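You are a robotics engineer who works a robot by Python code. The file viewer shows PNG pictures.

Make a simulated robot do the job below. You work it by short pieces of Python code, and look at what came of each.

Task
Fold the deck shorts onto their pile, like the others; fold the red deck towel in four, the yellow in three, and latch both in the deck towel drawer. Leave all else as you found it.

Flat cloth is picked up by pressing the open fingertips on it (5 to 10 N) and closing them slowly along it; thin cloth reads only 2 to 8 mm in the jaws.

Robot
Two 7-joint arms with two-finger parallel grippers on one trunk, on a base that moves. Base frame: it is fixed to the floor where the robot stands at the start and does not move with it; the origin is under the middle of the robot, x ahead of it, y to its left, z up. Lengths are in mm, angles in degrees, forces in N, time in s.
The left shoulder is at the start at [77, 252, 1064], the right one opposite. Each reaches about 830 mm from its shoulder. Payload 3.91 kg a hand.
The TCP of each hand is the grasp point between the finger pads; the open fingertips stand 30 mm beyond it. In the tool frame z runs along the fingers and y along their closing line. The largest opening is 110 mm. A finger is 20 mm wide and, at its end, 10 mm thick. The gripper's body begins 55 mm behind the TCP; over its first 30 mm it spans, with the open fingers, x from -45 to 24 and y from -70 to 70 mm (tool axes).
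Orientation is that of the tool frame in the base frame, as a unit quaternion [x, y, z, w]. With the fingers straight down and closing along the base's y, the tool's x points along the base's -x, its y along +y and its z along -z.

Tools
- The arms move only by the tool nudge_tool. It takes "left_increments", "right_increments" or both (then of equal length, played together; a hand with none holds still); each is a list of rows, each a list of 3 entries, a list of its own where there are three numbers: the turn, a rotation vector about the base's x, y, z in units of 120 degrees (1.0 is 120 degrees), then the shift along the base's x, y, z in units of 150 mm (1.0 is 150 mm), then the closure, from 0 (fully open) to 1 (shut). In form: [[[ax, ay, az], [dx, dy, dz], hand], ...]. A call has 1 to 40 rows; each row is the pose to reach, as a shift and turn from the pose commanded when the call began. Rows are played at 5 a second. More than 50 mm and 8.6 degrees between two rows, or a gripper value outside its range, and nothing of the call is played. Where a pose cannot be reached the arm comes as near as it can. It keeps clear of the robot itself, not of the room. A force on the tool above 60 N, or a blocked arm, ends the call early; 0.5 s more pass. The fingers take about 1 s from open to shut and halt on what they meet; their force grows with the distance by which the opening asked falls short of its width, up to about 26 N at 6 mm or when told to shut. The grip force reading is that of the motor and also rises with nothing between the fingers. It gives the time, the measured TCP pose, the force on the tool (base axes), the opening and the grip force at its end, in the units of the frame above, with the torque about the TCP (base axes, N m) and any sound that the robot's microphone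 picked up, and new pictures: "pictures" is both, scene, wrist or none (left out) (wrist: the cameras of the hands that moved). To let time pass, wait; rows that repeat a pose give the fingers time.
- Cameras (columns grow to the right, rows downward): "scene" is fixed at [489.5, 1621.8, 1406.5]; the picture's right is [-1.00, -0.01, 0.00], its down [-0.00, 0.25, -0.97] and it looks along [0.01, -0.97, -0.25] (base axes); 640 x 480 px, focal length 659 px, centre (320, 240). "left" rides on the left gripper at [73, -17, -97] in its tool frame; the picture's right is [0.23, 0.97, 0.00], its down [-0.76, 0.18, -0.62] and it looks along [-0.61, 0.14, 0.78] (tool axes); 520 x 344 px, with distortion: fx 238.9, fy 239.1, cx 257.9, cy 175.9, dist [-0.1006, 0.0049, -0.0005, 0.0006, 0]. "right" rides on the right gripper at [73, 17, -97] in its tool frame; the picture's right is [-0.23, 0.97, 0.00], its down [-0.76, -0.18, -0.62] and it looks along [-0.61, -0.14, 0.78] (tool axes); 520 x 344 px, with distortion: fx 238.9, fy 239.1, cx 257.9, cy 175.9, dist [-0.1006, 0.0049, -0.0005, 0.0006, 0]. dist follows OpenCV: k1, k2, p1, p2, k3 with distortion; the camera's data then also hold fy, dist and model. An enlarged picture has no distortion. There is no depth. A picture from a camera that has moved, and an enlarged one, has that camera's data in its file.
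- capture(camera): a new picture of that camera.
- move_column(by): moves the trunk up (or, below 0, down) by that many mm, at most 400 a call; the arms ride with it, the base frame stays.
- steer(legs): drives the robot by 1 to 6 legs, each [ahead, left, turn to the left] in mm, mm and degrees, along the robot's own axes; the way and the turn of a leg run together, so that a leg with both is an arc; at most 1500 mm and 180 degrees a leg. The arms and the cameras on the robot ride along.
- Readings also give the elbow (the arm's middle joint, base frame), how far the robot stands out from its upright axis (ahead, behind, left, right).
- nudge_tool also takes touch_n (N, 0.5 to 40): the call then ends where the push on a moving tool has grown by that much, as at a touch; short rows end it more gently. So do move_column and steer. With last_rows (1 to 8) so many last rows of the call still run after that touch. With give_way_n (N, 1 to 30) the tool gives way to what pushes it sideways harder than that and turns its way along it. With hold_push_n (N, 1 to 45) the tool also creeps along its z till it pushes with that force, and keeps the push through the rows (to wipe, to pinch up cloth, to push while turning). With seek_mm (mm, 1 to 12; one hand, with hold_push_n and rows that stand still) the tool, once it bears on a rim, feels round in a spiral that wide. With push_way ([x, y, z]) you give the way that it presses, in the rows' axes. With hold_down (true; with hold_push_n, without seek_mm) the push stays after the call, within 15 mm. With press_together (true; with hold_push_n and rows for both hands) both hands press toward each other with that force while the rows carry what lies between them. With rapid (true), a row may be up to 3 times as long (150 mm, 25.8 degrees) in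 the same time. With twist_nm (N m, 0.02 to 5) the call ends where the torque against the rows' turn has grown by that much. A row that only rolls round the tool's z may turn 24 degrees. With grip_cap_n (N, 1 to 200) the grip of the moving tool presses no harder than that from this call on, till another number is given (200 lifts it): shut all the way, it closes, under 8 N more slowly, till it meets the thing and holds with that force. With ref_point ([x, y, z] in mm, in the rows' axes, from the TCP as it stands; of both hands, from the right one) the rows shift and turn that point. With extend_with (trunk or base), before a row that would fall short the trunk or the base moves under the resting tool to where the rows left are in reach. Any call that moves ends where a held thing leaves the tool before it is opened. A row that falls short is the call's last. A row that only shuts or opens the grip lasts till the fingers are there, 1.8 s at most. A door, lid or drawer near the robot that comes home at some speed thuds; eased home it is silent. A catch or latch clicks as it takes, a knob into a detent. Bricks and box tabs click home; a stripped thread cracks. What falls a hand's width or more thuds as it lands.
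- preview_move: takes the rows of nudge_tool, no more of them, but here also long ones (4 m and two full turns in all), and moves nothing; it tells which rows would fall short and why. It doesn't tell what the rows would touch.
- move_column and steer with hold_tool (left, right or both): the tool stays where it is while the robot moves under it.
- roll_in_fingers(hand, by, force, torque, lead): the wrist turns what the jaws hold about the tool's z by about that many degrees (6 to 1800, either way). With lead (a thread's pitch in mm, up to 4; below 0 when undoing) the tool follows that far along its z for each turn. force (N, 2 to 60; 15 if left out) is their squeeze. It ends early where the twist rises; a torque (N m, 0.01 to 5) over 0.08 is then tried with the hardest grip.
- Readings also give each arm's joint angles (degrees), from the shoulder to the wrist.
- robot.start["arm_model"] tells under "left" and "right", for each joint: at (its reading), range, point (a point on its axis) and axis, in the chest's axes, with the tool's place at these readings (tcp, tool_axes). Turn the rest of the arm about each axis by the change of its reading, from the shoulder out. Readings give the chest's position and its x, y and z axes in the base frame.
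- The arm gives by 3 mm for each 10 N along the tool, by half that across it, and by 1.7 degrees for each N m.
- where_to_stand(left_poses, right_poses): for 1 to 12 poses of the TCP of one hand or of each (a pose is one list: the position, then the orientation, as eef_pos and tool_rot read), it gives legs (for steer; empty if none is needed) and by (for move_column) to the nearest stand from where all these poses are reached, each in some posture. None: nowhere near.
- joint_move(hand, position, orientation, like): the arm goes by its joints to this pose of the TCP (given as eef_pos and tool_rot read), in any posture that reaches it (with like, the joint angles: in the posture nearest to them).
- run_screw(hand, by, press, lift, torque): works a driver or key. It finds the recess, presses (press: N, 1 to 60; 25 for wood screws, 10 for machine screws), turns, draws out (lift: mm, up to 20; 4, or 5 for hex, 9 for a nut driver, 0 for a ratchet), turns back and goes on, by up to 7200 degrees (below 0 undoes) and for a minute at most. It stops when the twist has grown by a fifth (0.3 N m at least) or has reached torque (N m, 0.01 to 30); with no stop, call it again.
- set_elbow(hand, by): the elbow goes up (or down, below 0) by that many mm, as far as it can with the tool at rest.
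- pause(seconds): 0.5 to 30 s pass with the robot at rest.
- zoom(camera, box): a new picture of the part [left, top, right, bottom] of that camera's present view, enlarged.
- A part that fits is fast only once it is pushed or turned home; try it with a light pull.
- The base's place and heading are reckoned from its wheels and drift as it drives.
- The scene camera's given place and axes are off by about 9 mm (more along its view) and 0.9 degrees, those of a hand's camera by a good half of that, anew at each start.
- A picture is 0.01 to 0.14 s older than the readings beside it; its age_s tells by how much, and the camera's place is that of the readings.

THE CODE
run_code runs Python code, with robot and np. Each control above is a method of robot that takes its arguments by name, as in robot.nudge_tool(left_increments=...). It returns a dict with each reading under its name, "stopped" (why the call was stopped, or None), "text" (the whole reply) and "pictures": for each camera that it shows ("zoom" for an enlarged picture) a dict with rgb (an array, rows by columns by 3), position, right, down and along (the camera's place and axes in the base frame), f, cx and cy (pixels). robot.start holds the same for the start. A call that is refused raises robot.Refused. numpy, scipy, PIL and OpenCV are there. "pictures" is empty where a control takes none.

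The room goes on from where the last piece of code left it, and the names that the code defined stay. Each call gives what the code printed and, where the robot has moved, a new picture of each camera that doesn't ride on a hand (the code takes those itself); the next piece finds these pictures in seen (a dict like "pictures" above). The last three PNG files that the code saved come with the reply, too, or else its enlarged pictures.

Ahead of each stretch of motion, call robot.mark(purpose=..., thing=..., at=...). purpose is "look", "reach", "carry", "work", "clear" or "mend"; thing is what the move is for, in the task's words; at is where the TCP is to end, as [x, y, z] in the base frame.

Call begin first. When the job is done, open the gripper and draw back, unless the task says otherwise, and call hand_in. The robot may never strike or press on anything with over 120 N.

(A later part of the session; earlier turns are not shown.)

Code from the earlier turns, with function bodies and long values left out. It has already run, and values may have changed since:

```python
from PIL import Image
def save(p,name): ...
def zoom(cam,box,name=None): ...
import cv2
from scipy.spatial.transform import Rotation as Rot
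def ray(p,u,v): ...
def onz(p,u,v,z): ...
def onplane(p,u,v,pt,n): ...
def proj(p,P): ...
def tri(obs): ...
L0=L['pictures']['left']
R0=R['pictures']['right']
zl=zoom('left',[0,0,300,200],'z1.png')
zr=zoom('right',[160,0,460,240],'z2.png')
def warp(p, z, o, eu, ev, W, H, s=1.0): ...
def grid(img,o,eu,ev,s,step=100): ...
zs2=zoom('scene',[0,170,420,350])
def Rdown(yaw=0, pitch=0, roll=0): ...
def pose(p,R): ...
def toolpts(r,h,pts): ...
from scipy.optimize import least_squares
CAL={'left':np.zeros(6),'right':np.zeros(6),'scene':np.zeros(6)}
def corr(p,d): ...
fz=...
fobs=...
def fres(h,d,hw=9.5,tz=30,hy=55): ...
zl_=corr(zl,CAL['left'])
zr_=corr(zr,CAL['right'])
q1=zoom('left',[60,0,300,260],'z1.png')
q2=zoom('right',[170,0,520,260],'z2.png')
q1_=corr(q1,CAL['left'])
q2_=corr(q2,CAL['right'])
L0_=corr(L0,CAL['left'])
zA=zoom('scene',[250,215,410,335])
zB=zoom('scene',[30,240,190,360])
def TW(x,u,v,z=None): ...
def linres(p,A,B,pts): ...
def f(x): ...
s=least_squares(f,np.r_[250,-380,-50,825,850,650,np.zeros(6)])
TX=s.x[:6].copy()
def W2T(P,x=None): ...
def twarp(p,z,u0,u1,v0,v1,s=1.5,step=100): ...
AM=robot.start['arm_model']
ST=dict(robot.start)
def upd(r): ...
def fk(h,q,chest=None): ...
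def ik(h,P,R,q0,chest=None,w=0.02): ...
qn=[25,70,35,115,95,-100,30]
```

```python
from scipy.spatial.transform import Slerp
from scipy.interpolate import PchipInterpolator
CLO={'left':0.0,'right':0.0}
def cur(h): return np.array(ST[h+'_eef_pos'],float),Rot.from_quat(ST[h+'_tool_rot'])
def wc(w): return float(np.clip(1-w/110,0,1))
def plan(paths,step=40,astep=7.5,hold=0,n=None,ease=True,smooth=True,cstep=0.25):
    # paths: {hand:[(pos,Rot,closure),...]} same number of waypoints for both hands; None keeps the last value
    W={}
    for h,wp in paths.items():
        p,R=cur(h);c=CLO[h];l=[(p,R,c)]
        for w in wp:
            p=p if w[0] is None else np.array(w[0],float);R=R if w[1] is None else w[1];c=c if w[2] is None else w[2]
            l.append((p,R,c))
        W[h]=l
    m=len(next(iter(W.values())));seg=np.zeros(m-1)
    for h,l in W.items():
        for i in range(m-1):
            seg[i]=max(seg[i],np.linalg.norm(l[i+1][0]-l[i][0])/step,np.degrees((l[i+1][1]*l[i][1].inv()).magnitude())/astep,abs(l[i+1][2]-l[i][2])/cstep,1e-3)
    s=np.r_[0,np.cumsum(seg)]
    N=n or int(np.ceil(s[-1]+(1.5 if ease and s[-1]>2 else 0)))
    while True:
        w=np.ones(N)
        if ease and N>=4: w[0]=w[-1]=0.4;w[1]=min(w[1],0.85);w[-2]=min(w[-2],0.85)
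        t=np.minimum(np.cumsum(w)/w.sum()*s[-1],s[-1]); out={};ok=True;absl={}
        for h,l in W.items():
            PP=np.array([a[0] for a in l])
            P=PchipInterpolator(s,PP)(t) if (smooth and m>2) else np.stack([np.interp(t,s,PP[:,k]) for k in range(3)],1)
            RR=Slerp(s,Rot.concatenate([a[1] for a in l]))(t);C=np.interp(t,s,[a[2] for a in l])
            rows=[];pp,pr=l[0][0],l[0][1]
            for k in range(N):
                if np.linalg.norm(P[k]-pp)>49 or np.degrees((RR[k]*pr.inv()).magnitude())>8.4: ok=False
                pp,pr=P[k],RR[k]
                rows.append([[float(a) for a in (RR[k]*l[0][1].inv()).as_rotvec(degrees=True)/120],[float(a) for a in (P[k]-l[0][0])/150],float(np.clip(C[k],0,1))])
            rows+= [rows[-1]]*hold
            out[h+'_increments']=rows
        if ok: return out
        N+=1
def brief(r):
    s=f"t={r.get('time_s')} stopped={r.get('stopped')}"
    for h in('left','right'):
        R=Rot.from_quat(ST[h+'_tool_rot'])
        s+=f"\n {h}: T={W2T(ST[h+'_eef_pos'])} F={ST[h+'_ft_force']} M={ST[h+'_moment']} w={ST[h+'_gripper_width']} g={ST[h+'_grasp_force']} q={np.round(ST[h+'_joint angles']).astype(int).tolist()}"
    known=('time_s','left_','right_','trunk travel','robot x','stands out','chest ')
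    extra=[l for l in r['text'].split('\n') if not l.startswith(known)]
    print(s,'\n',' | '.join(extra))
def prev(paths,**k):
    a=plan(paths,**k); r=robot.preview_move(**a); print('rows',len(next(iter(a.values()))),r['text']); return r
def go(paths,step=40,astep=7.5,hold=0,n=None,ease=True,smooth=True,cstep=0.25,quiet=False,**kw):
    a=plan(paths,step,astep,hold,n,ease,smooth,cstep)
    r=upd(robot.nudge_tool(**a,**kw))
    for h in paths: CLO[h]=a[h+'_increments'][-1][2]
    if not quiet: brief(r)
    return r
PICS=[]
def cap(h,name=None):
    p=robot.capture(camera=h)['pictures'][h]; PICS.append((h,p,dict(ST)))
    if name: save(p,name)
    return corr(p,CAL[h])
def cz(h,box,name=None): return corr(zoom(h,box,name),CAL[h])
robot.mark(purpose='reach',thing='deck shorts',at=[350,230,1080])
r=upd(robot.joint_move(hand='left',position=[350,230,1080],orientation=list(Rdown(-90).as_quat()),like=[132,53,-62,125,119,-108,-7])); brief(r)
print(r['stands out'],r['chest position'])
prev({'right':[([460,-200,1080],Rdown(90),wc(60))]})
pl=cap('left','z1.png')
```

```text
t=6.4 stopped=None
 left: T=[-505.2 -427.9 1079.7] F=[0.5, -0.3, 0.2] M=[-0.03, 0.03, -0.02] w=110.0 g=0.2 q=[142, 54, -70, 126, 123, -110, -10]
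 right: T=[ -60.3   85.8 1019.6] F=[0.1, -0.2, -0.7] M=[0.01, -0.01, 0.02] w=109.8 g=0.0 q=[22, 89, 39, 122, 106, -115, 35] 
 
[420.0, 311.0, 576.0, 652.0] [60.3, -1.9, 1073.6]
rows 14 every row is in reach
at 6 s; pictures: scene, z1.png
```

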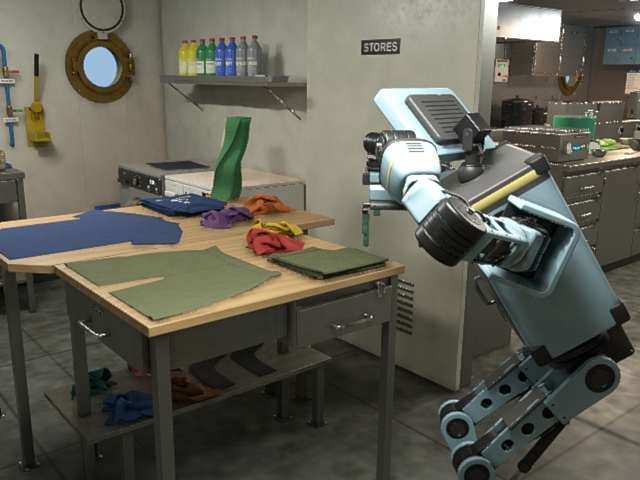

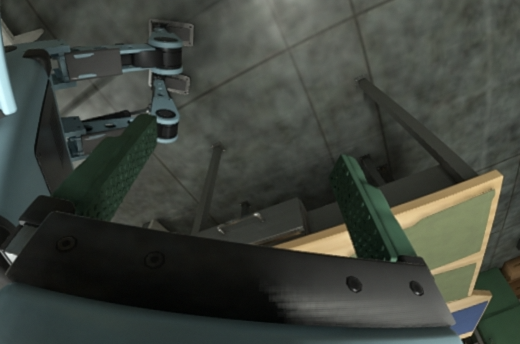

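```python
a=cz('left',[0,0,260,172],'z1.png'); b=cz('left',[180,60,520,290],'z2.png')
for nm,u,v in(('leftfoot toe',193,25),('leftfoot toe2',193,47),('right toe',190,75),('legL',363,80),('legR',220,147)):
    P=onz(pl,u,v,0); print(nm,P,W2T(P))
print('knee',onz(pl,184,55,420),onz(pl,179,125,420))
print('corner',W2T(onz(pl,499,171,820)))
```

```text
leftfoot toe [ 90.7 147.1   0. ] [-254.  -532.2    0. ]
leftfoot toe2 [99.6 56.5 -0. ] [-202.3 -457.3   -0. ]
right toe [ 96.9 -72.4   0. ] [-116.9 -360.7    0. ]
legL [918.4 102.3   0. ] [-856.8   36.9    0. ]
legR [ 295.1 -441.3    0. ] [-29.8  49.    0. ]
knee [160.6 118.3 420. ] [ 157.5 -116.6  420. ]
corner [-880.4  -22.9  820. ]
at 6 s; pictures: z1.png, z2.png
```

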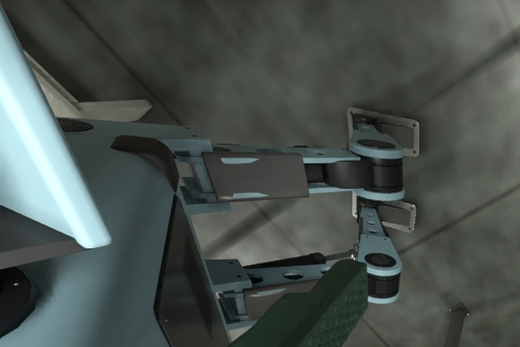

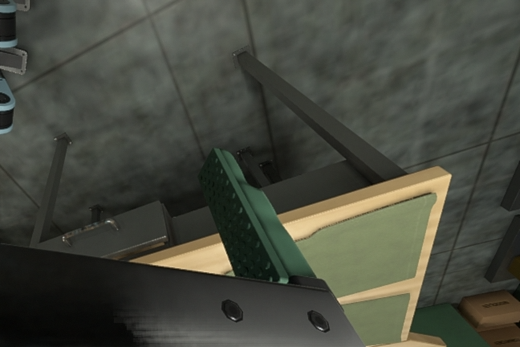

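```python
def leg_to(u,v,psi=0):
    x,y,hd=ST['robot x, y, heading']; P=TW(TX,u,v); d=P[:2]-[x,y]; a=np.radians(hd)
    b=np.array([[np.cos(a),np.sin(a)],[-np.sin(a),np.cos(a)]])@d; th=np.radians(TX[2]+psi-hd)
    if abs(th)>1e-4:
        A=np.array([[np.sin(th)/th,-(1-np.cos(th))/th],[(1-np.cos(th))/th,np.sin(th)/th]]); b=np.linalg.solve(A,b)
    return [float(b[0]),float(b[1]),float(np.degrees(th))]
robot.mark(purpose='reach',thing='deck shorts',at=[460,-200,1080])
go({'right':[([460,-200,1080],Rdown(90),0)]})
pr=cap('right')
lg=leg_to(-600,-262); print(lg)
robot.mark(purpose='reach',thing='deck shorts',at=[float(x) for x in TW(TX,-830,90,1080)])
r=upd(robot.steer(legs=[lg])); brief(r); print(r['robot x, y, heading'],W2T(r['robot x, y, heading']))
pl=cap('left','z1.png');pr=cap('right','z2.png')
```

```text
t=9.7 stopped=None
 left: T=[-505.1 -427.6 1079.6] F=[0.3, 1.1, 0.2] M=[-0.01, -0.02, -0.01] w=110.0 g=0.0 q=[142, 54, -70, 127, 122, -110, -10]
 right: T=[-311.1  -29.2 1079.6] F=[0.2, -0.3, -0.2] M=[-0.02, 0.01, 0.02] w=109.8 g=0.2 q=[-7, 142, 60, 105, 128, -87, -35] 
 right joints allow a turn about the tool's z of: [210.0, -150.0]
[426.31340174069487, 383.58268603197655, -49.84427220944065]
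t=13.9 stopped=None
 left: T=[-818.4   92.6 1080.1] F=[1.1, -0.2, -0.2] M=[-0.03, -0.02, 0.01] w=110.0 g=0.0 q=[142, 54, -70, 127, 122, -110, -10]
 right: T=[-388.1  195.  1079.4] F=[-0.7, -0.1, -0.3] M=[0.0, 0.02, 0.0] w=109.8 g=0.0 q=[-7, 142, 60, 105, 128, -86, -35] 
 
[523.7, 160.3, -50.5] [-593.  -262.4  -50.5]
at 14 s; pictures: scene, z1.png, z2.png
```

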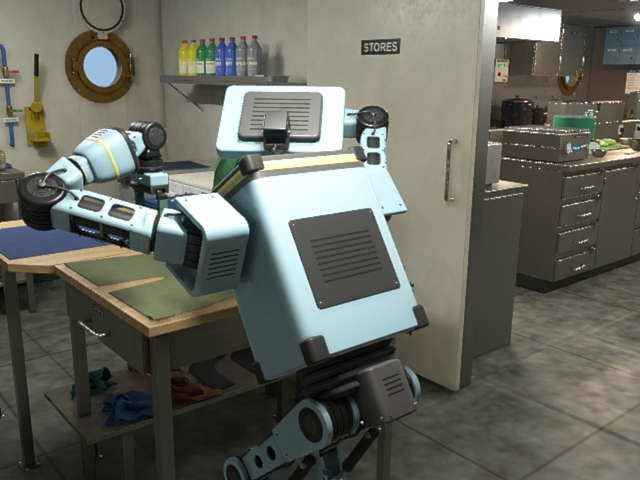

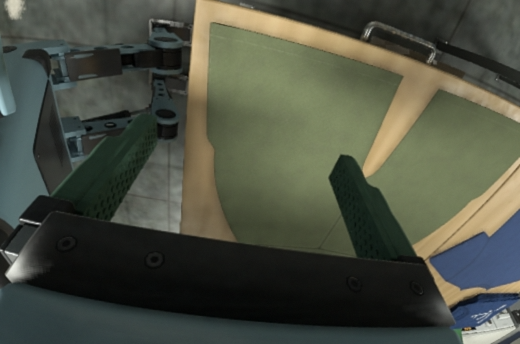

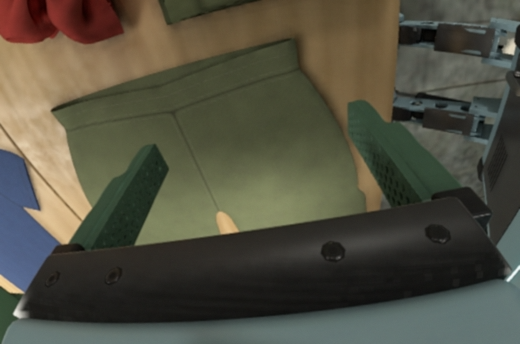

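```python
def show(ims,name,axis=1):
    H=max(i.shape[0] for i in ims);W=max(i.shape[1] for i in ims)
    o=[]
    for i in ims:
        c=np.zeros((H if axis==1 else i.shape[0],i.shape[1] if axis==1 else W,3),np.uint8);c[:i.shape[0],:i.shape[1]]=i;o.append(c)
    Image.fromarray(np.concatenate(o,axis)).save(name)
show([twarp(p,820,-950,-200,-60,720,1.2) for p in (pl,pr)],'z1.png')
zl1=cz('left',[320,130,440,210],'z2.png'); zr1=cz('right',[160,180,280,260],'z3.png')
```

```text
at 14 s; pictures: z1.png, z2.png, z3.png
```

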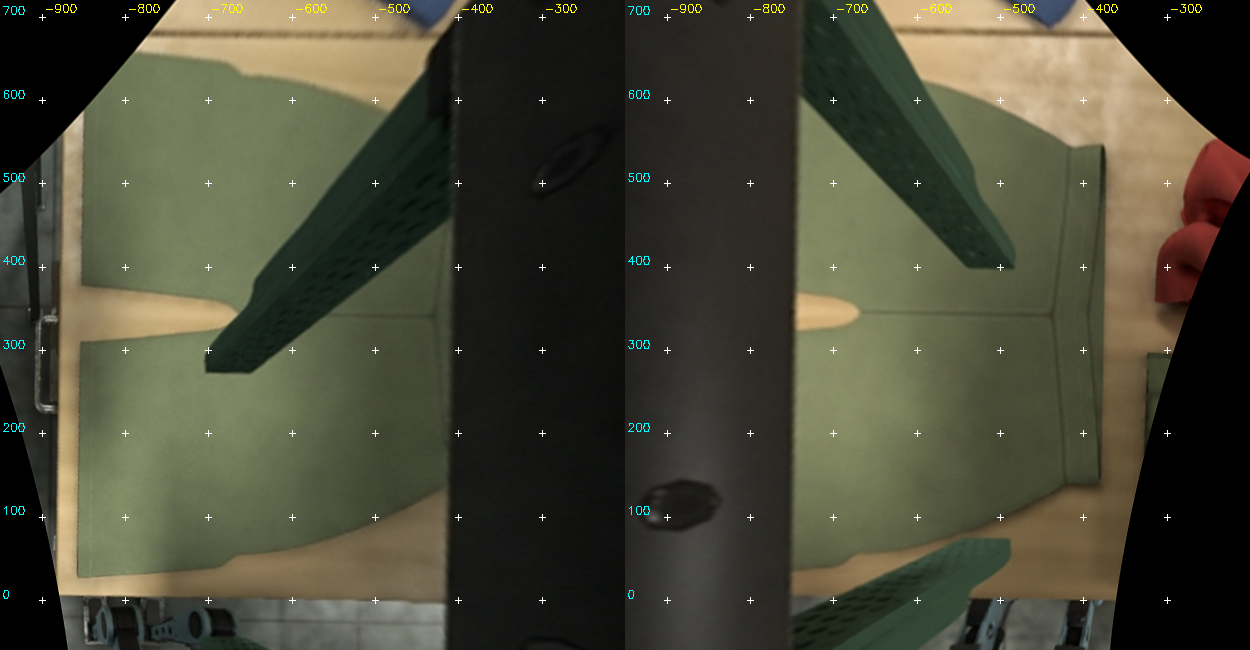

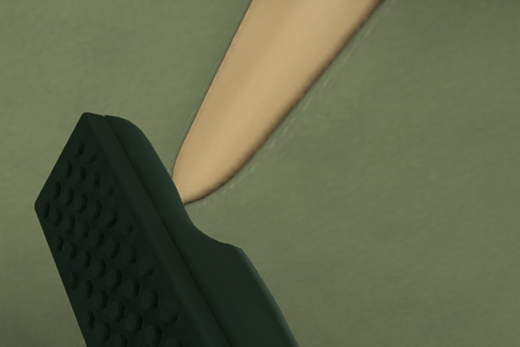

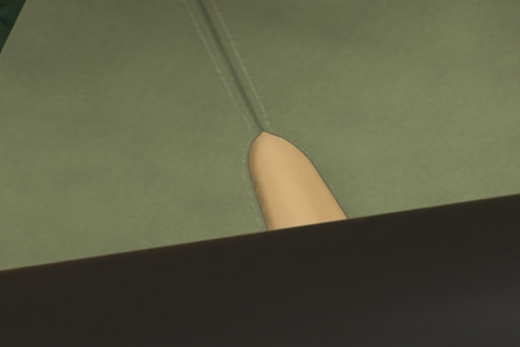

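```python
def T(u,v,z): return TW(TX,u,v,z)
def RT(yaw=0,pitch=0,roll=0):
    # yaw relative to table heading; pitch: fingers tilt toward +v (table), roll: fingers tilt toward -u (left)
    return Rot.from_euler('z',TX[2],degrees=True)*Rot.from_euler('x',roll,degrees=True)*Rot.from_euler('y',-pitch,degrees=True)*Rdown(yaw)
def mark(pu,th,at): robot.mark(purpose=pu,thing=th,at=[float(x) for x in at])
pa={'left':[(T(-832,63,872),RT(-90),wc(56))],'right':[(T(-403,172,872),RT(90),wc(56))]}
prev(pa)
mark('reach','deck shorts',T(-832,63,852))
go(pa)
pl=cap('left');pr=cap('right')
show([pl['rgb'],pr['rgb']],'z1.png')
show([twarp(pl,824,-920,-720,-20,180,0.4,50),twarp(pr,824,-520,-320,80,280,0.4,50)],'z2.png')
```

```text
rows 7 left hand would fall short: row 6, 7 (row 6: joint 4 at its end (1 is at the shoulder); short by 33.0 mm and 0.0 degrees; the last pose is in reach with the trunk moved by 50.0 mm; with extend_with the robot looks for a place from which the rows are in reach)
t=15.7 stopped=None
 left: T=[-830.1   71.3  919.9] F=[0.0, 1.0, 0.8] M=[0.02, 0.01, 0.01] w=60.1 g=0.1 q=[127, 64, -85, 144, 99, -94, -8]
 right: T=[-401.4  173.1  887.4] F=[0.6, 0.5, 0.6] M=[0.02, 0.0, 0.03] w=60.0 g=0.1 q=[-28, 139, 56, 121, 104, -68, -20] 
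 left hand out of reach, approached as far as the arm can: row 6 (row 6: joint 4 at its end (1 is at the shoulder); short by 33.0 mm and 0.0 degrees) | left joints allow a turn about the tool's z of: [160.0, -180.0] | right joints allow a turn about the tool's z of: [190.0, -150.0]
at 16 s; pictures: scene, z1.png, z2.png
```

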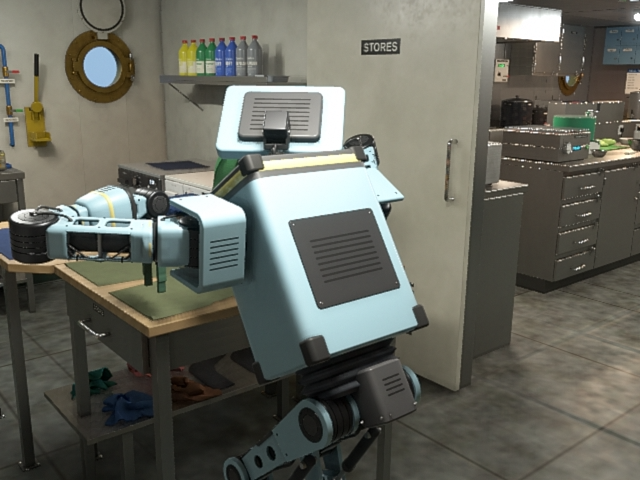

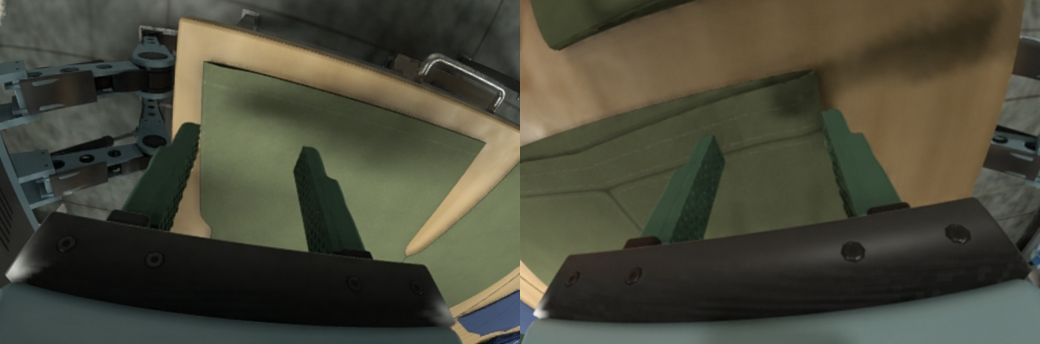

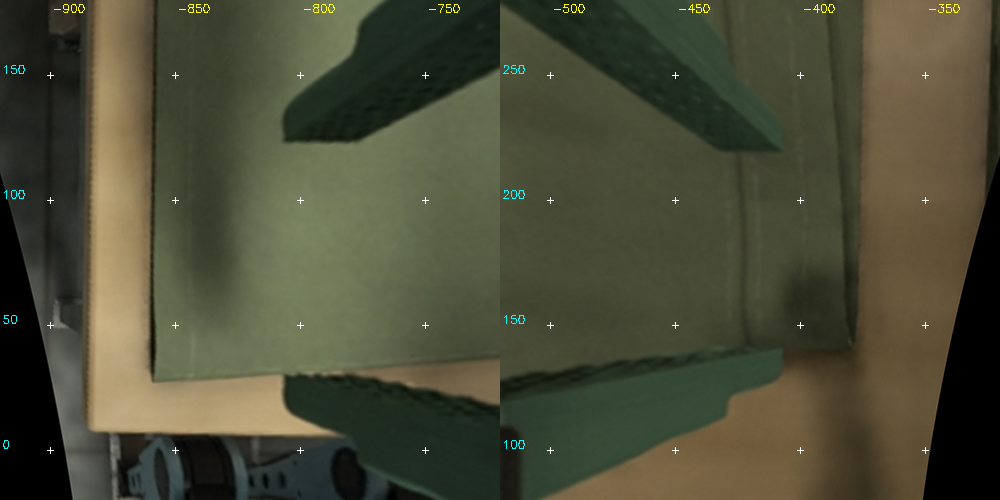

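```python
def okmove(paths,**k):
    a=plan(paths,**k); r=robot.preview_move(**a); return r['text'].startswith('every row'),r['text'],len(next(iter(a.values())))
for du,dv in ((70,-40),(110,-25),(40,-50)):
    o=T(du,dv,0)-T(0,0,0)
    pa={'left':[(T(-832,63,850)-o,RT(-90),wc(56)),(T(-832,40,1000)-o,RT(-90),1),(T(-832,15,1090)-o,RT(-90),1),(T(-832,200,1110)-o,RT(-90,10),1),(T(-832,440,880)-o,RT(-90,20),1)],
        'right':[(T(-403,172,850)-o,RT(90),wc(56)),(T(-403,130,940)-o,RT(90),1),(T(-403,75,1000)-o,RT(90),1),(T(-403,180,1010)-o,RT(90),1),(T(-403,330,880)-o,RT(90),1)]}
    print(du,dv,okmove(pa))
```

```text
70 -40 (False, 'right hand would fall short: row 4, 5, 14, 15, 16, 17, 18, 19, 20, 21, 22, 23, 24, 25 (row 4: joint 2 at its end (1 is at the shoulder); short by 8.0 mm and 0.0 degrees; another posture of the arm reaches the last pose; with extend_with the robot looks for a place from which the rows are in reach)', 25)
110 -25 (False, 'right hand would fall short: row 3, 4, 5, 6, 7, 8, 9, 10, 11, 12, 13, 14, 15, 16, 17, 18, 19, 20, 21, 22, 23, 24, 25, 26 (row 3: joint 2 at its end (1 is at the shoulder); short by 16.0 mm and 0.0 degrees; another posture of the arm reaches the last pose; with extend_with the robot looks for a place from which the rows are in reach)', 26)
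40 -50 (False, 'right hand would fall short: row 17, 18, 19, 20, 21, 22, 23, 24, 25 (row 17: joint 2 at its end (1 is at the shoulder); short by 19.0 mm and 0.0 degrees; another posture of the arm reaches the last pose; with extend_with the robot looks for a place from which the rows are in reach)', 25)
at 16 s; pictures: scene
```

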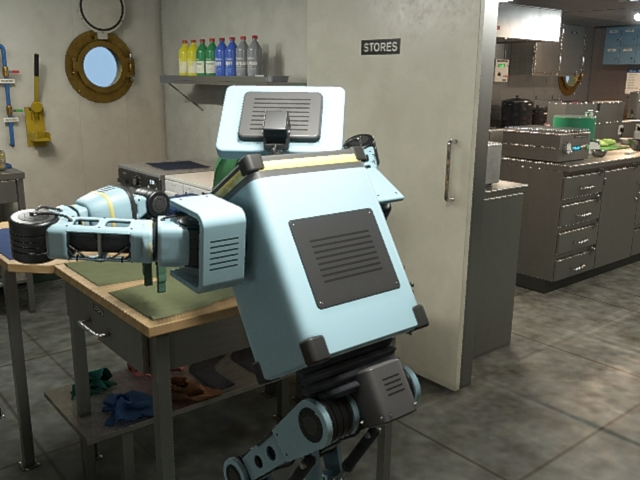

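```python
mark('reach','deck shorts',T(-403,172,960))
r=upd(robot.move_column(by=75)); brief(r); print(r['chest position'],r['chest axes'],r['trunk travel left (down, up)'])
CLO['left']=wc(ST['left_gripper_width']);CLO['right']=wc(ST['right_gripper_width'])
q,e,a=ik('right',T(-403,172,950),RT(90),[110,45,-70,115,90,-100,-25]);print(q,e,a,W2T(fk('right',q)[2][3]))
print([W2T(fk(h,ST[h+'_joint angles'])[2][1]) for h in('left','right')])
```

```text
t=17.2 stopped=None
 left: T=[-831.1   71.4  993.6] F=[0.2, -0.4, -0.4] M=[0.03, 0.0, 0.02] w=60.1 g=0.0 q=[95, 58, -56, 141, 95, -108, -9]
 right: T=[-401.2  174.4  959.2] F=[0.1, -0.3, -1.0] M=[0.02, 0.02, 0.0] w=60.0 g=0.0 q=[-26, 146, 44, 118, 110, -58, -25] 
 
[553.6, 126.1, 1150.0] [[0.5695, -0.6924, -0.443], [0.7723, 0.6353, -0.0001], [0.2814, -0.3421, 0.8965]] [-403.0, 111.0]
[104.1  44.7 -75.7 118.5  85.1 -99.1 -18.5] 0.0009600029797684603 0.0005320791033689298 [-124.4   47.1 1094.2]
[array([-845.4, -195.5, 1141.1]), array([-341.5, -202.7, 1141.2])]
at 17 s; pictures: scene
```

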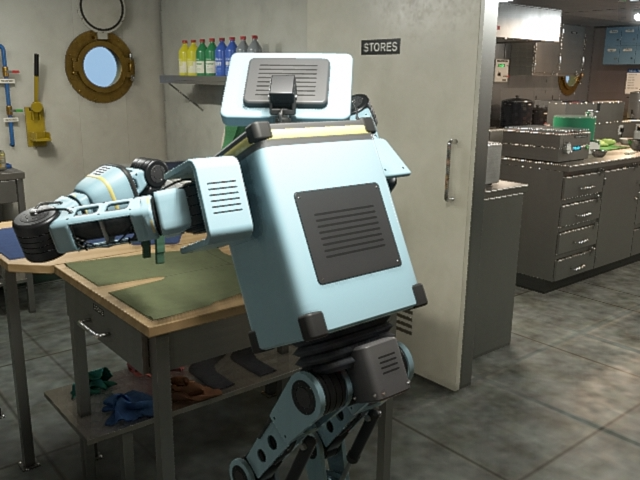

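```python
r=upd(robot.joint_move(hand='right',position=list(T(-403,172,955)),orientation=list(RT(90).as_quat()),like=[float(x) for x in q])); brief(r)
pa={'left':[(T(-832,63,850),RT(-90),wc(56)),(T(-832,45,1000),RT(-90),1),(T(-832,15,1090),RT(-90),1),(T(-832,200,1110),RT(-90,10),1),(T(-832,440,880),RT(-90,20),1)],
    'right':[(T(-403,172,850),RT(90),wc(56)),(T(-403,130,940),RT(90),1),(T(-403,75,1000),RT(90),1),(T(-403,180,1010),RT(90),1),(T(-403,330,880),RT(90),1)]}
print(okmove(pa))
```

```text
t=22.7 stopped=None
 left: T=[-830.6   71.8  994.4] F=[-0.4, -0.2, 0.6] M=[0.02, 0.01, -0.02] w=60.1 g=0.0 q=[96, 58, -56, 141, 95, -108, -9]
 right: T=[-403.2  172.   955.4] F=[-0.4, -0.3, -0.3] M=[0.03, 0.0, 0.01] w=60.0 g=0.1 q=[107, 45, -77, 119, 87, -98, -18] 
 
(False, 'left hand would fall short: row 7, 8, 9, 10, 11, 12, 13 (row 7: joint 4 at its end (1 is at the shoulder); short by 7.0 mm and 0.0 degrees; another posture of the arm reaches the last pose; with extend_with the robot looks for a place from which the rows are in reach)', 27)
at 23 s; pictures: scene
```

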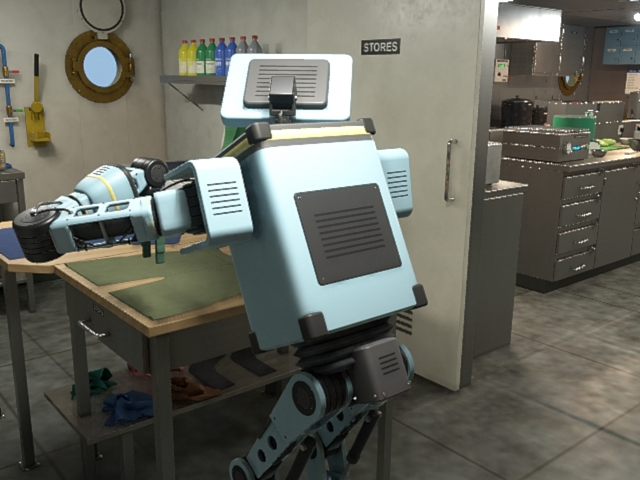

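```python
def sgo(paths,**k):
    pk={a:k[a] for a in('step','astep','hold','n','ease','smooth','cstep') if a in k}
    ok,t,n=okmove(paths,**pk)
    if not ok: print('NOT MOVED:',t); raise RuntimeError('out of reach')
    return go(paths,**k)
def press(hs,F=7,n=6,**kw):
    a={h+'_increments':[[[0,0,0],[0,0,0],CLO[h]]]*n for h in hs}
    r=upd(robot.nudge_tool(**a,hold_push_n=F,**kw)); brief(r); return r
def pinch(hs,F=7,n0=5,n1=9,n2=2,shift=None,**kw):
    a={}
    for h in hs:
        c0=CLO[h]; sh=np.zeros(3) if shift is None else np.array(shift[h],float)
        a[h+'_increments']=[[[0,0,0],[0,0,0],c0]]*n0+[[[0,0,0],[float(x) for x in sh*k/n1/150],c0+(1-c0)*k/n1] for k in range(1,n1+1)]+[[[0,0,0],[float(x) for x in sh/150],1.0]]*n2
    r=upd(robot.nudge_tool(**a,hold_push_n=F,**kw))
    for h in hs: CLO[h]=1.0
    brief(r); return r
mark('reach','deck shorts',T(-833,63,852))
sgo({'left':[(T(-833,64,900),RT(-90),wc(56)),(T(-833,63,862),RT(-90),wc(56))],'right':[(T(-402,173,895),RT(90),wc(56)),(T(-402,173,862),RT(90),wc(56))]},step=30)
pinch(['left','right'],F=7,n0=6)
pl=cap('left');pr=cap('right')
a=cz('left',[140,60,380,220]);b=cz('right',[140,60,380,220])
show([np.hstack([pl['rgb'],pr['rgb']]),np.hstack([a['rgb'],b['rgb']])],'z1.png',0)
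```

```text
t=24.5 stopped=None
 left: T=[-831.8   61.9  860.6] F=[-0.3, -0.6, -0.8] M=[-0.01, -0.02, 0.01] w=56.2 g=0.1 q=[79, 62, -70, 141, 69, -94, -14]
 right: T=[-401.   172.4  861.8] F=[0.4, 0.4, 0.5] M=[-0.01, 0.01, 0.02] w=55.5 g=0.0 q=[97, 45, -83, 116, 74, -90, -20] 
 left joints allow a turn about the tool's z of: [160.0, -190.0] | right joints allow a turn about the tool's z of: [200.0, -150.0]
t=34.5 stopped=None
 left: T=[-832.    62.5  853.2] F=[0.1, -2.3, 7.7] M=[-0.08, -0.06, 0.0] w=11.0 g=22.4 q=[78, 62, -70, 140, 67, -93, -15]
 right: T=[-402.3  174.1  853.5] F=[0.7, 0.1, 5.8] M=[-0.02, -0.08, -0.04] w=7.4 g=13.6 q=[96, 45, -83, 116, 73, -89, -21] 
 left joints allow a turn about the tool's z of: [160.0, -200.0] | right joints allow a turn about the tool's z of: [200.0, -150.0]
at 35 s; pictures: scene, z1.png
```

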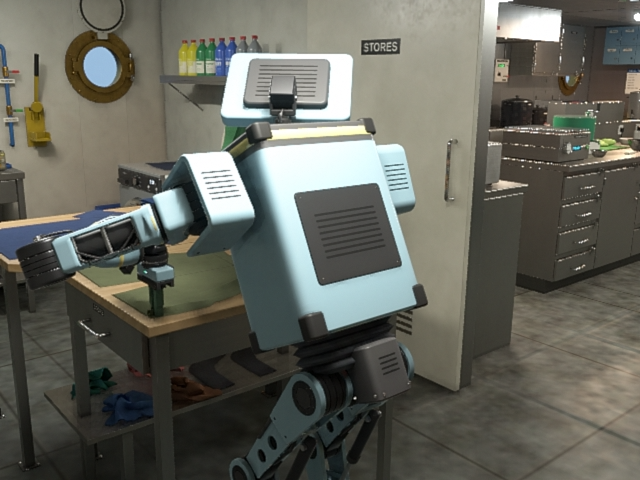

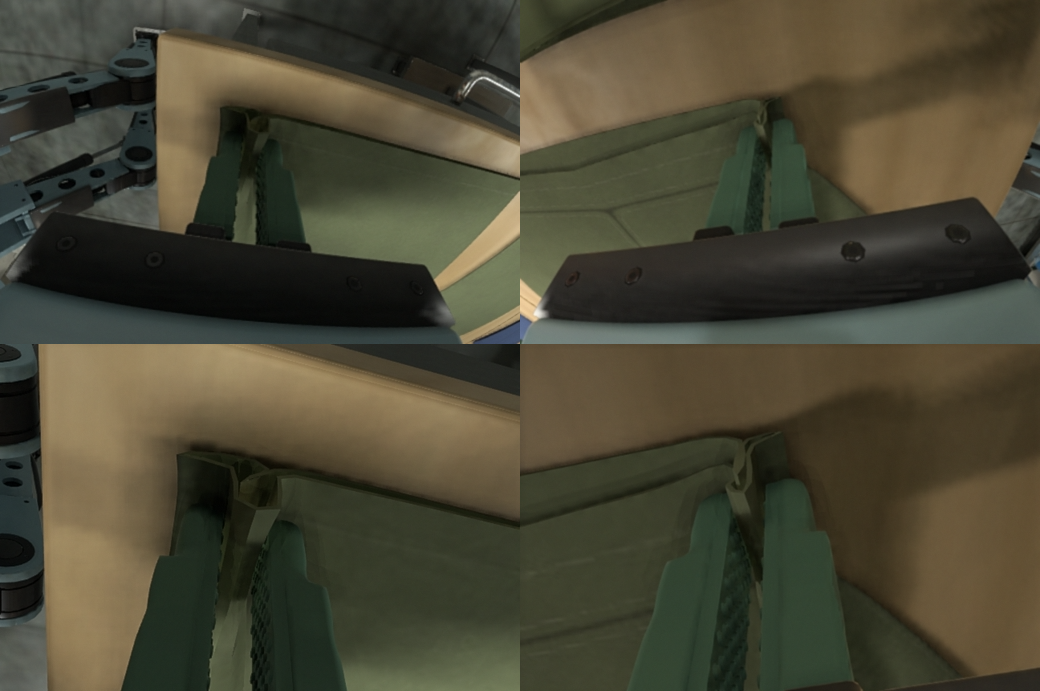

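```python
mark('work','deck shorts',T(-832,38,1080))
sgo({'left':[(T(-832,70,930),RT(-90),1),(T(-832,62,1010),RT(-90,-6),1),(T(-832,36,1080),RT(-90,-10),1)],
     'right':[(T(-402,172,900),RT(90),1),(T(-402,150,950),RT(90),1),(T(-402,103,1000),RT(90),1)]},step=25)
pl=cap('left');pr=cap('right')
show([pl['rgb'],pr['rgb']],'z1.png')
show([twarp(p,824,-950,-200,-60,720,1.2) for p in (pl,pr)],'z2.png')
```

```text
t=37.2 stopped=None
 left: T=[-831.4   34.7 1074.9] F=[-1.1, -1.0, -1.5] M=[-0.01, 0.03, 0.01] w=10.8 g=20.3 q=[120, 60, -66, 137, 122, -108, -5]
 right: T=[-401.3  102.5  996.9] F=[0.6, 0.8, -1.2] M=[0.02, -0.02, -0.03] w=6.4 g=12.6 q=[108, 48, -71, 133, 95, -103, -7] 
 left joints allow a turn about the tool's z of: [170.0, -180.0] | right joints allow a turn about the tool's z of: [180.0, -160.0]
at 37 s; pictures: scene, z1.png, z2.png
```

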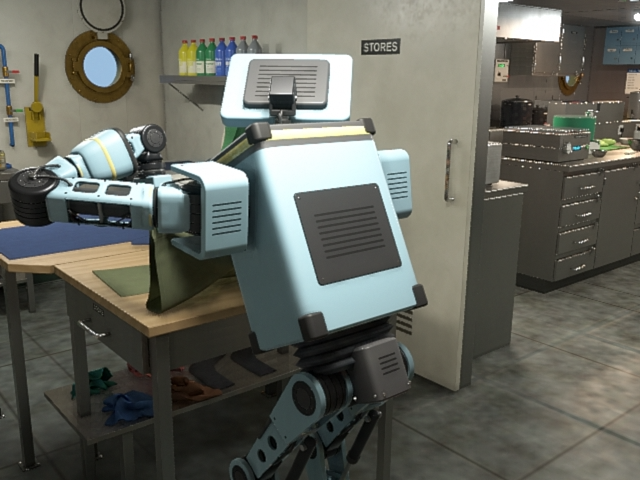

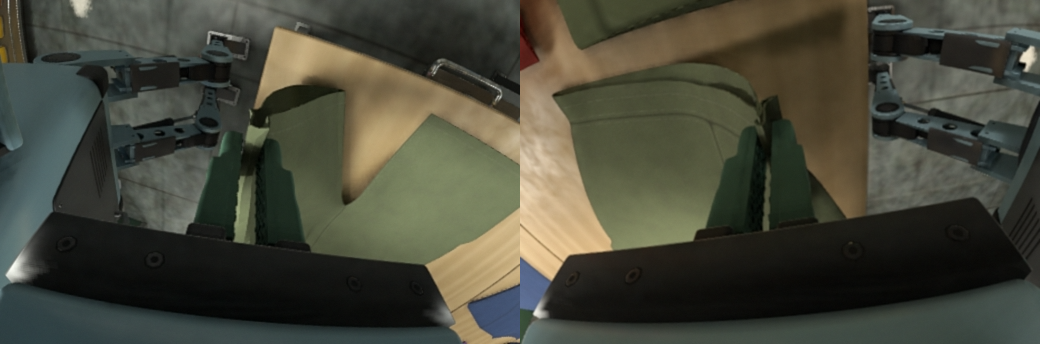

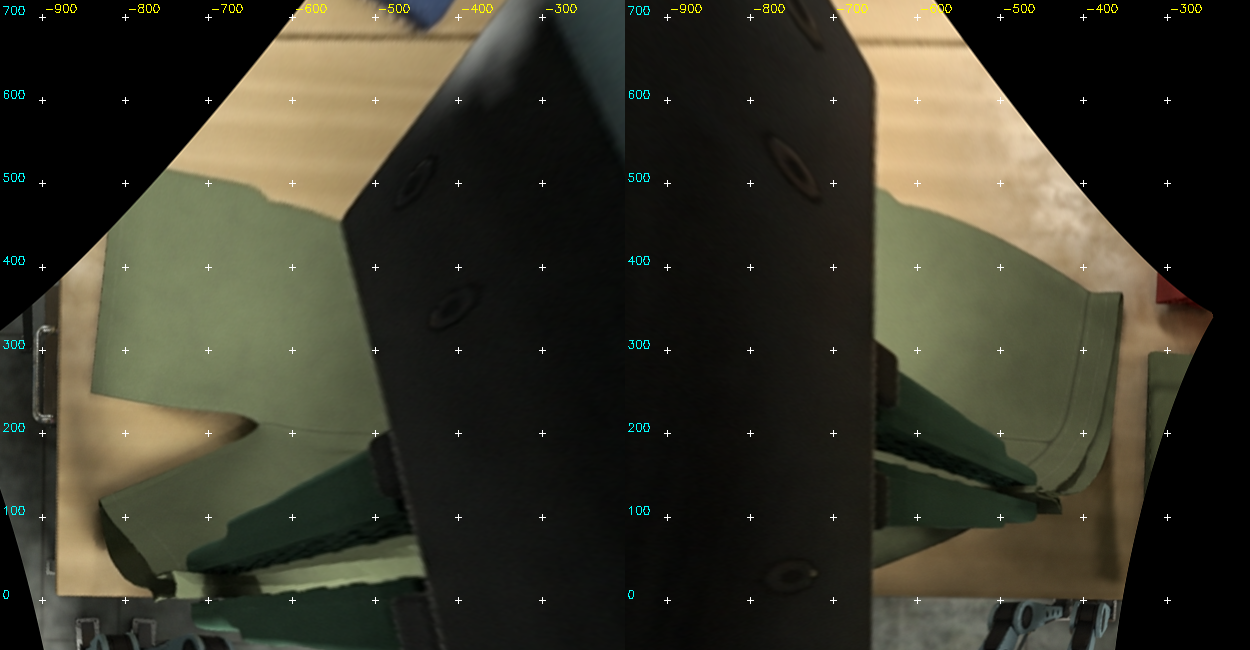

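```python
def tip(u,v,z,R,c=None): return (T(u,v,z)-30*R.apply([0,0,1]),R,c)
Z0=821
pa={'left':[tip(-826,135,Z0+228,RT(-91,-3),1),tip(-817,255,Z0+232,RT(-92,3),1),tip(-807,365,Z0+182,RT(-94,9),1),tip(-801,430,Z0+102,RT(-95,13),1),tip(-798,452,Z0+24,RT(-95,15),1)],
    'right':[tip(-399,130,Z0+135,RT(89),1),tip(-394,194,Z0+132,RT(88),1),tip(-388,255,Z0+103,RT(86),1),tip(-385,290,Z0+60,RT(85),1),tip(-383,302,Z0+22,RT(85),1)]}
mark('work','deck shorts',pa['left'][-1][0])
sgo(pa,step=30)
pl=cap('left');pr=cap('right')
show([pl['rgb'],pr['rgb']],'z1.png')
show([twarp(p,828,-950,-200,-60,720,1.2) for p in (pl,pr)],'z2.png')
s1=zoom('scene',[60,215,260,335],'z3.png')
```

```text
t=41.7 stopped=None
 left: T=[-798.   445.3  873.6] F=[-0.2, 0.8, 0.0] M=[0.02, 0.03, 0.0] w=10.9 g=20.8 q=[108, 22, -89, 54, 77, -71, -60]
 right: T=[-382.3  302.4  873.1] F=[0.9, 0.4, 0.0] M=[0.0, -0.01, 0.01] w=6.3 g=12.0 q=[100, 34, -79, 85, 77, -91, -36] 
 left joints allow a turn about the tool's z of: [110.0, -240.0] | right joints allow a turn about the tool's z of: [210.0, -130.0]
at 42 s; pictures: scene, z1.png, z2.png, z3.png
```

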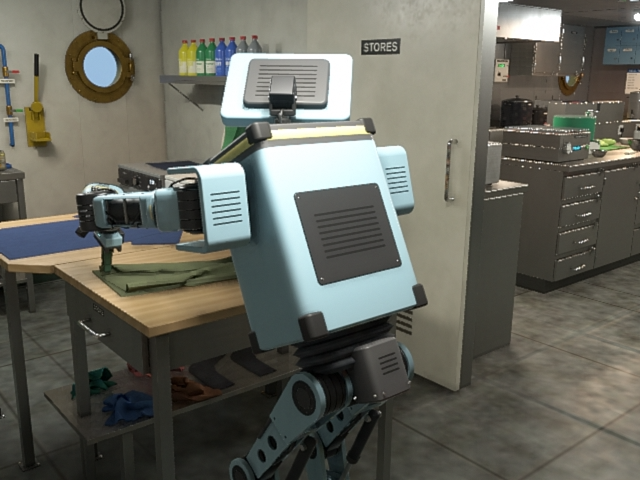

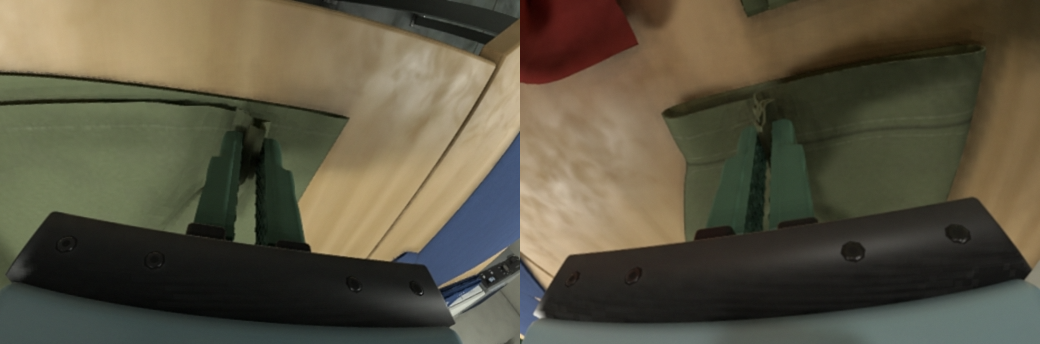

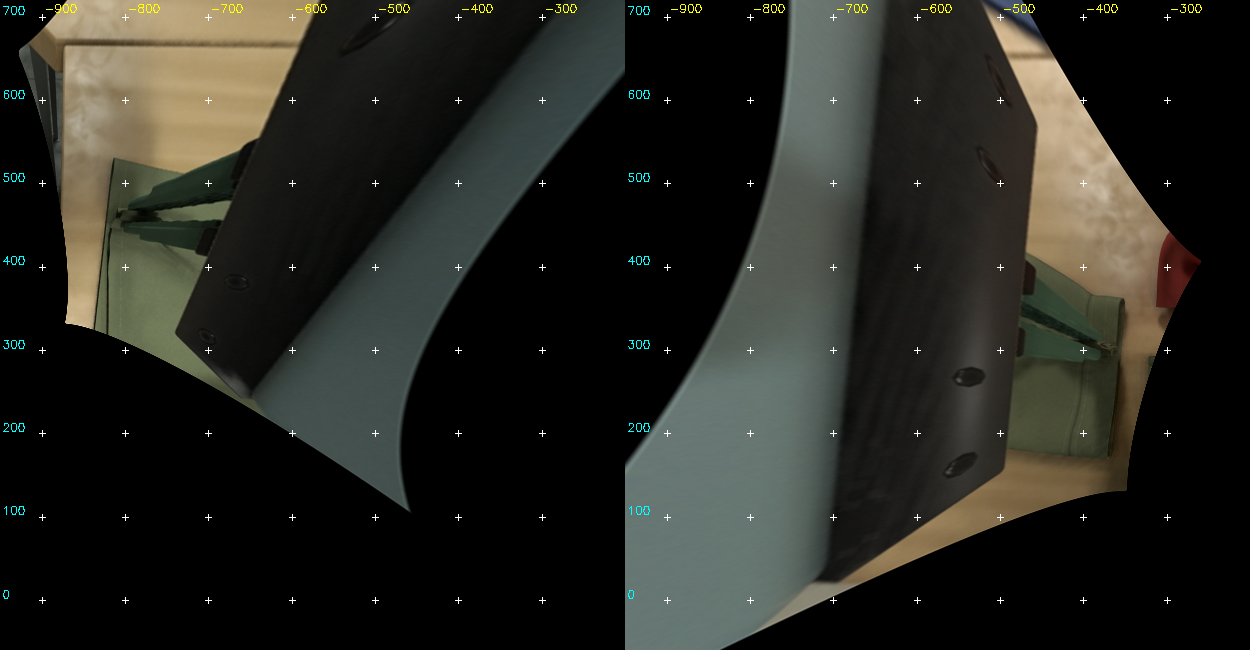

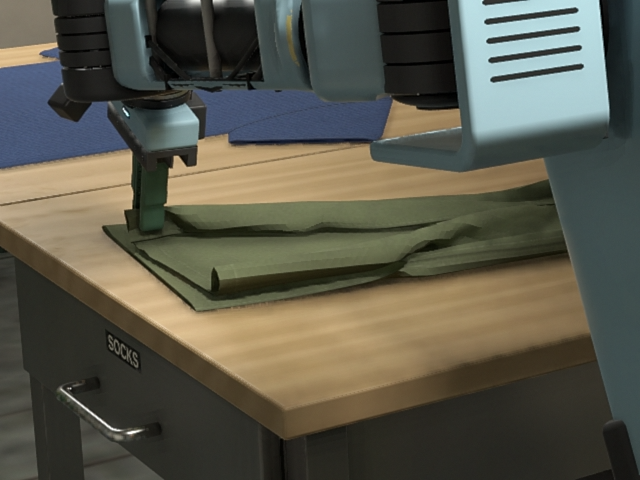

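```python
pa={'left':[tip(-796,478,Z0+26,RT(-95,15),wc(65))],'right':[tip(-381,328,Z0+22,RT(85),wc(65))]}
mark('clear','deck shorts',pa['left'][-1][0])
sgo(pa,n=6,hold=1)
pl=cap('left');pr=cap('right')
a=cz('left',[120,40,400,226]);b=cz('right',[120,40,400,226])
show([np.hstack([a['rgb'],b['rgb']])],'z1.png',0)
s1=zoom('scene',[80,235,250,310],'z3.png')
```

```text
t=43.4 stopped=None
 left: T=[-795.7  469.8  877.2] F=[-0.8, 0.1, -0.7] M=[-0.01, -0.01, -0.01] w=65.0 g=0.0 q=[108, 16, -87, 41, 78, -70, -68]
 right: T=[-380.6  328.3  872.7] F=[0.5, 0.6, -0.2] M=[0.01, 0.01, -0.01] w=65.4 g=0.0 q=[101, 31, -79, 78, 77, -90, -41] 
 left joints allow a turn about the tool's z of: [100.0, -240.0] | right joints allow a turn about the tool's z of: [230.0, -130.0]
at 43 s; pictures: scene, z1.png, z3.png
```

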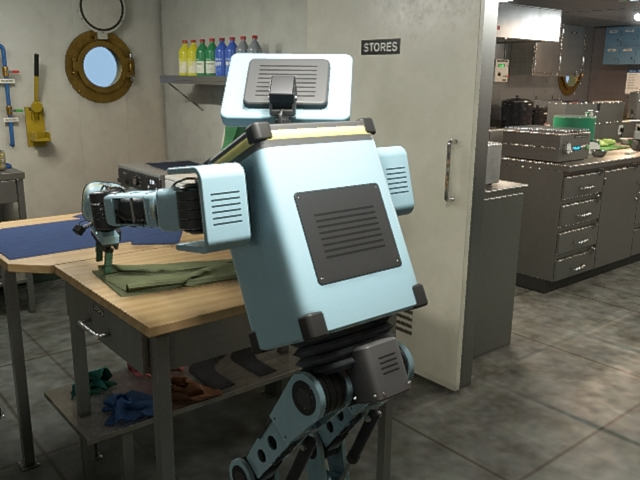

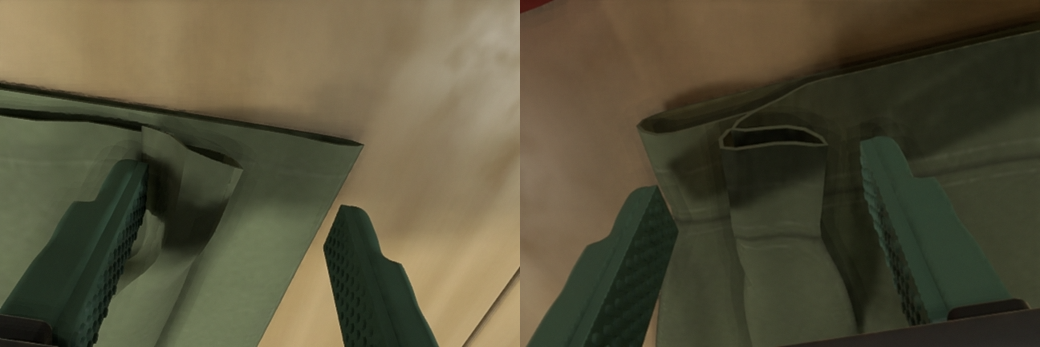

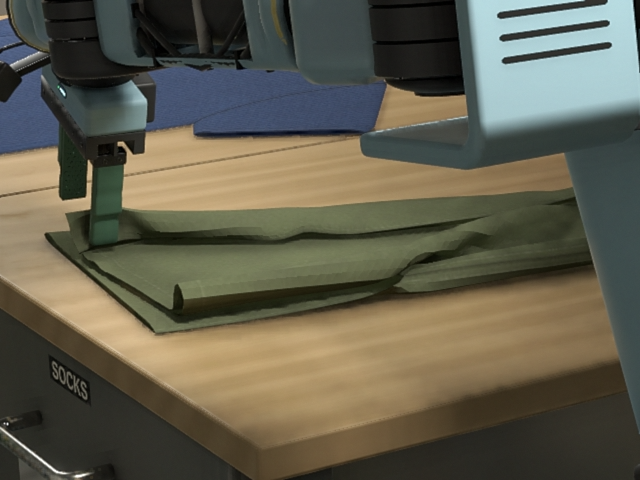

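```python
def fing(u,v,z,R,w,side):
    # inner tip corner of one finger (side=+1/-1 along tool y) at table point
    return (T(u,v,z)-R.apply([0,side*w/2,30]),R,wc(w))
pa={'left':[fing(-798,450,Z0+10,RT(-95,20),60,-1),fing(-794,490,Z0+10,RT(-95,27),50,-1),fing(-790,533,Z0+10,RT(-95,33),40,-1)],
    'right':[fing(-383,298,Z0+10,RT(85),65,1),fing(-380,337,Z0+10,RT(85),65,1),fing(-376,376,Z0+10,RT(85),65,1)]}
print(okmove(pa,step=12))
mark('work','deck shorts',pa['left'][-1][0])
sgo(pa,step=12)
pl=cap('left');pr=cap('right')
show([pl['rgb'],pr['rgb']],'z1.png')
s1=zoom('scene',[80,235,250,310],'z3.png')
```

```text
(True, 'every row is in reach', 10)
t=46.1 stopped=None
 left: T=[-789.9  533.5  867.3] F=[-0.2, 0.2, -0.3] M=[0.0, 0.01, 0.02] w=40.3 g=0.0 q=[105, 7, -86, 24, 70, -50, -72]
 right: T=[-374.7  406.2  862.2] F=[-0.8, 1.0, -0.4] M=[0.0, 0.0, -0.03] w=65.3 g=0.1 q=[104, 17, -79, 44, 77, -86, -59] 
 left joints allow a turn about the tool's z of: [100.0, -240.0] | right joints allow a turn about the tool's z of: [230.0, -110.0]
at 46 s; pictures: scene, z1.png, z3.png
```

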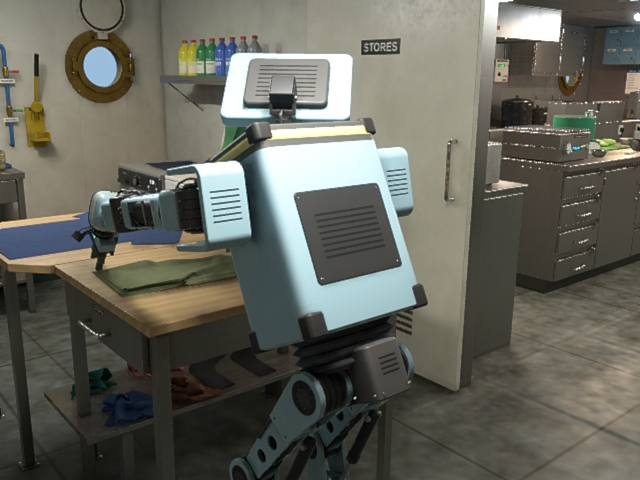

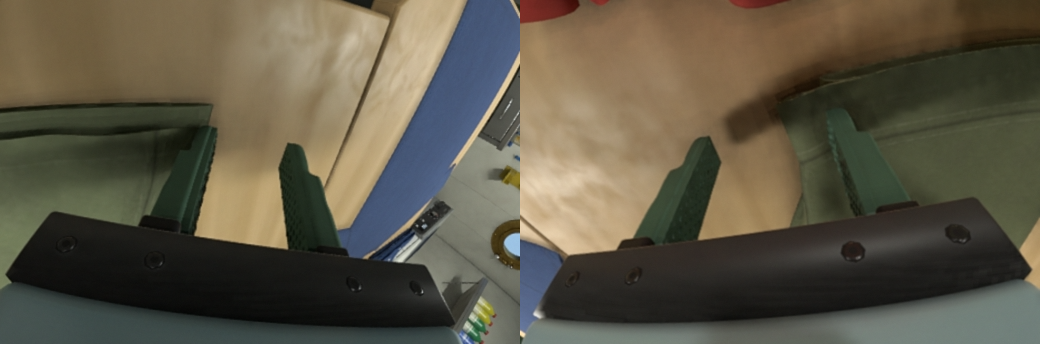

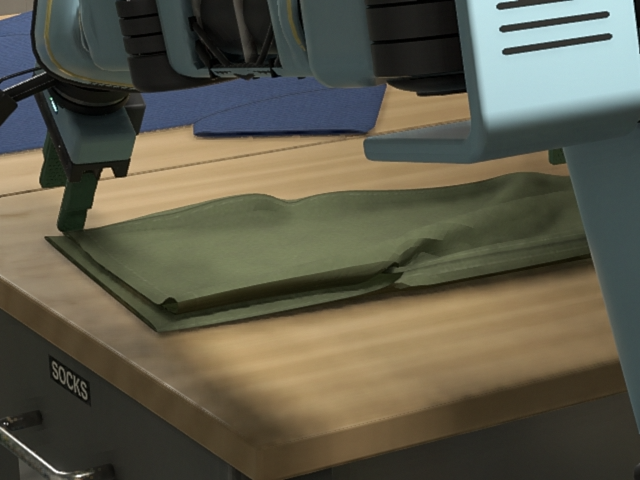

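```python
pa={'left':[(T(-785,500,930),RT(-85,25),wc(60)),(T(-690,250,1060),RT(0,5),wc(66))],
    'right':[(T(-378,390,920),RT(78),wc(66)),(T(-440,150,1040),RT(0,10),wc(66))]}
mark('reach','deck shorts',pa['left'][-1][0])
sgo(pa)
pl=cap('left');pr=cap('right')
show([pl['rgb'],pr['rgb']],'z1.png')
show([twarp(p,828,-900,-200,100,620,1.1,50) for p in (pl,pr)],'z2.png')
```

```text
t=49.6 stopped=None
 left: T=[-690.2  249.8 1061.1] F=[-0.6, 0.5, 0.0] M=[-0.01, -0.03, 0.0] w=66.4 g=0.1 q=[121, 27, -78, 97, 92, -102, 72]
 right: T=[-439.6  150.4 1038.2] F=[-0.7, 0.4, -0.5] M=[0.02, -0.04, 0.0] w=65.0 g=0.1 q=[118, 41, -76, 126, 90, -101, 84] 
 left joints allow a turn about the tool's z of: [240.0, -100.0] | right joints allow a turn about the tool's z of: [80.0, -250.0]
at 50 s; pictures: scene, z1.png, z2.png
```

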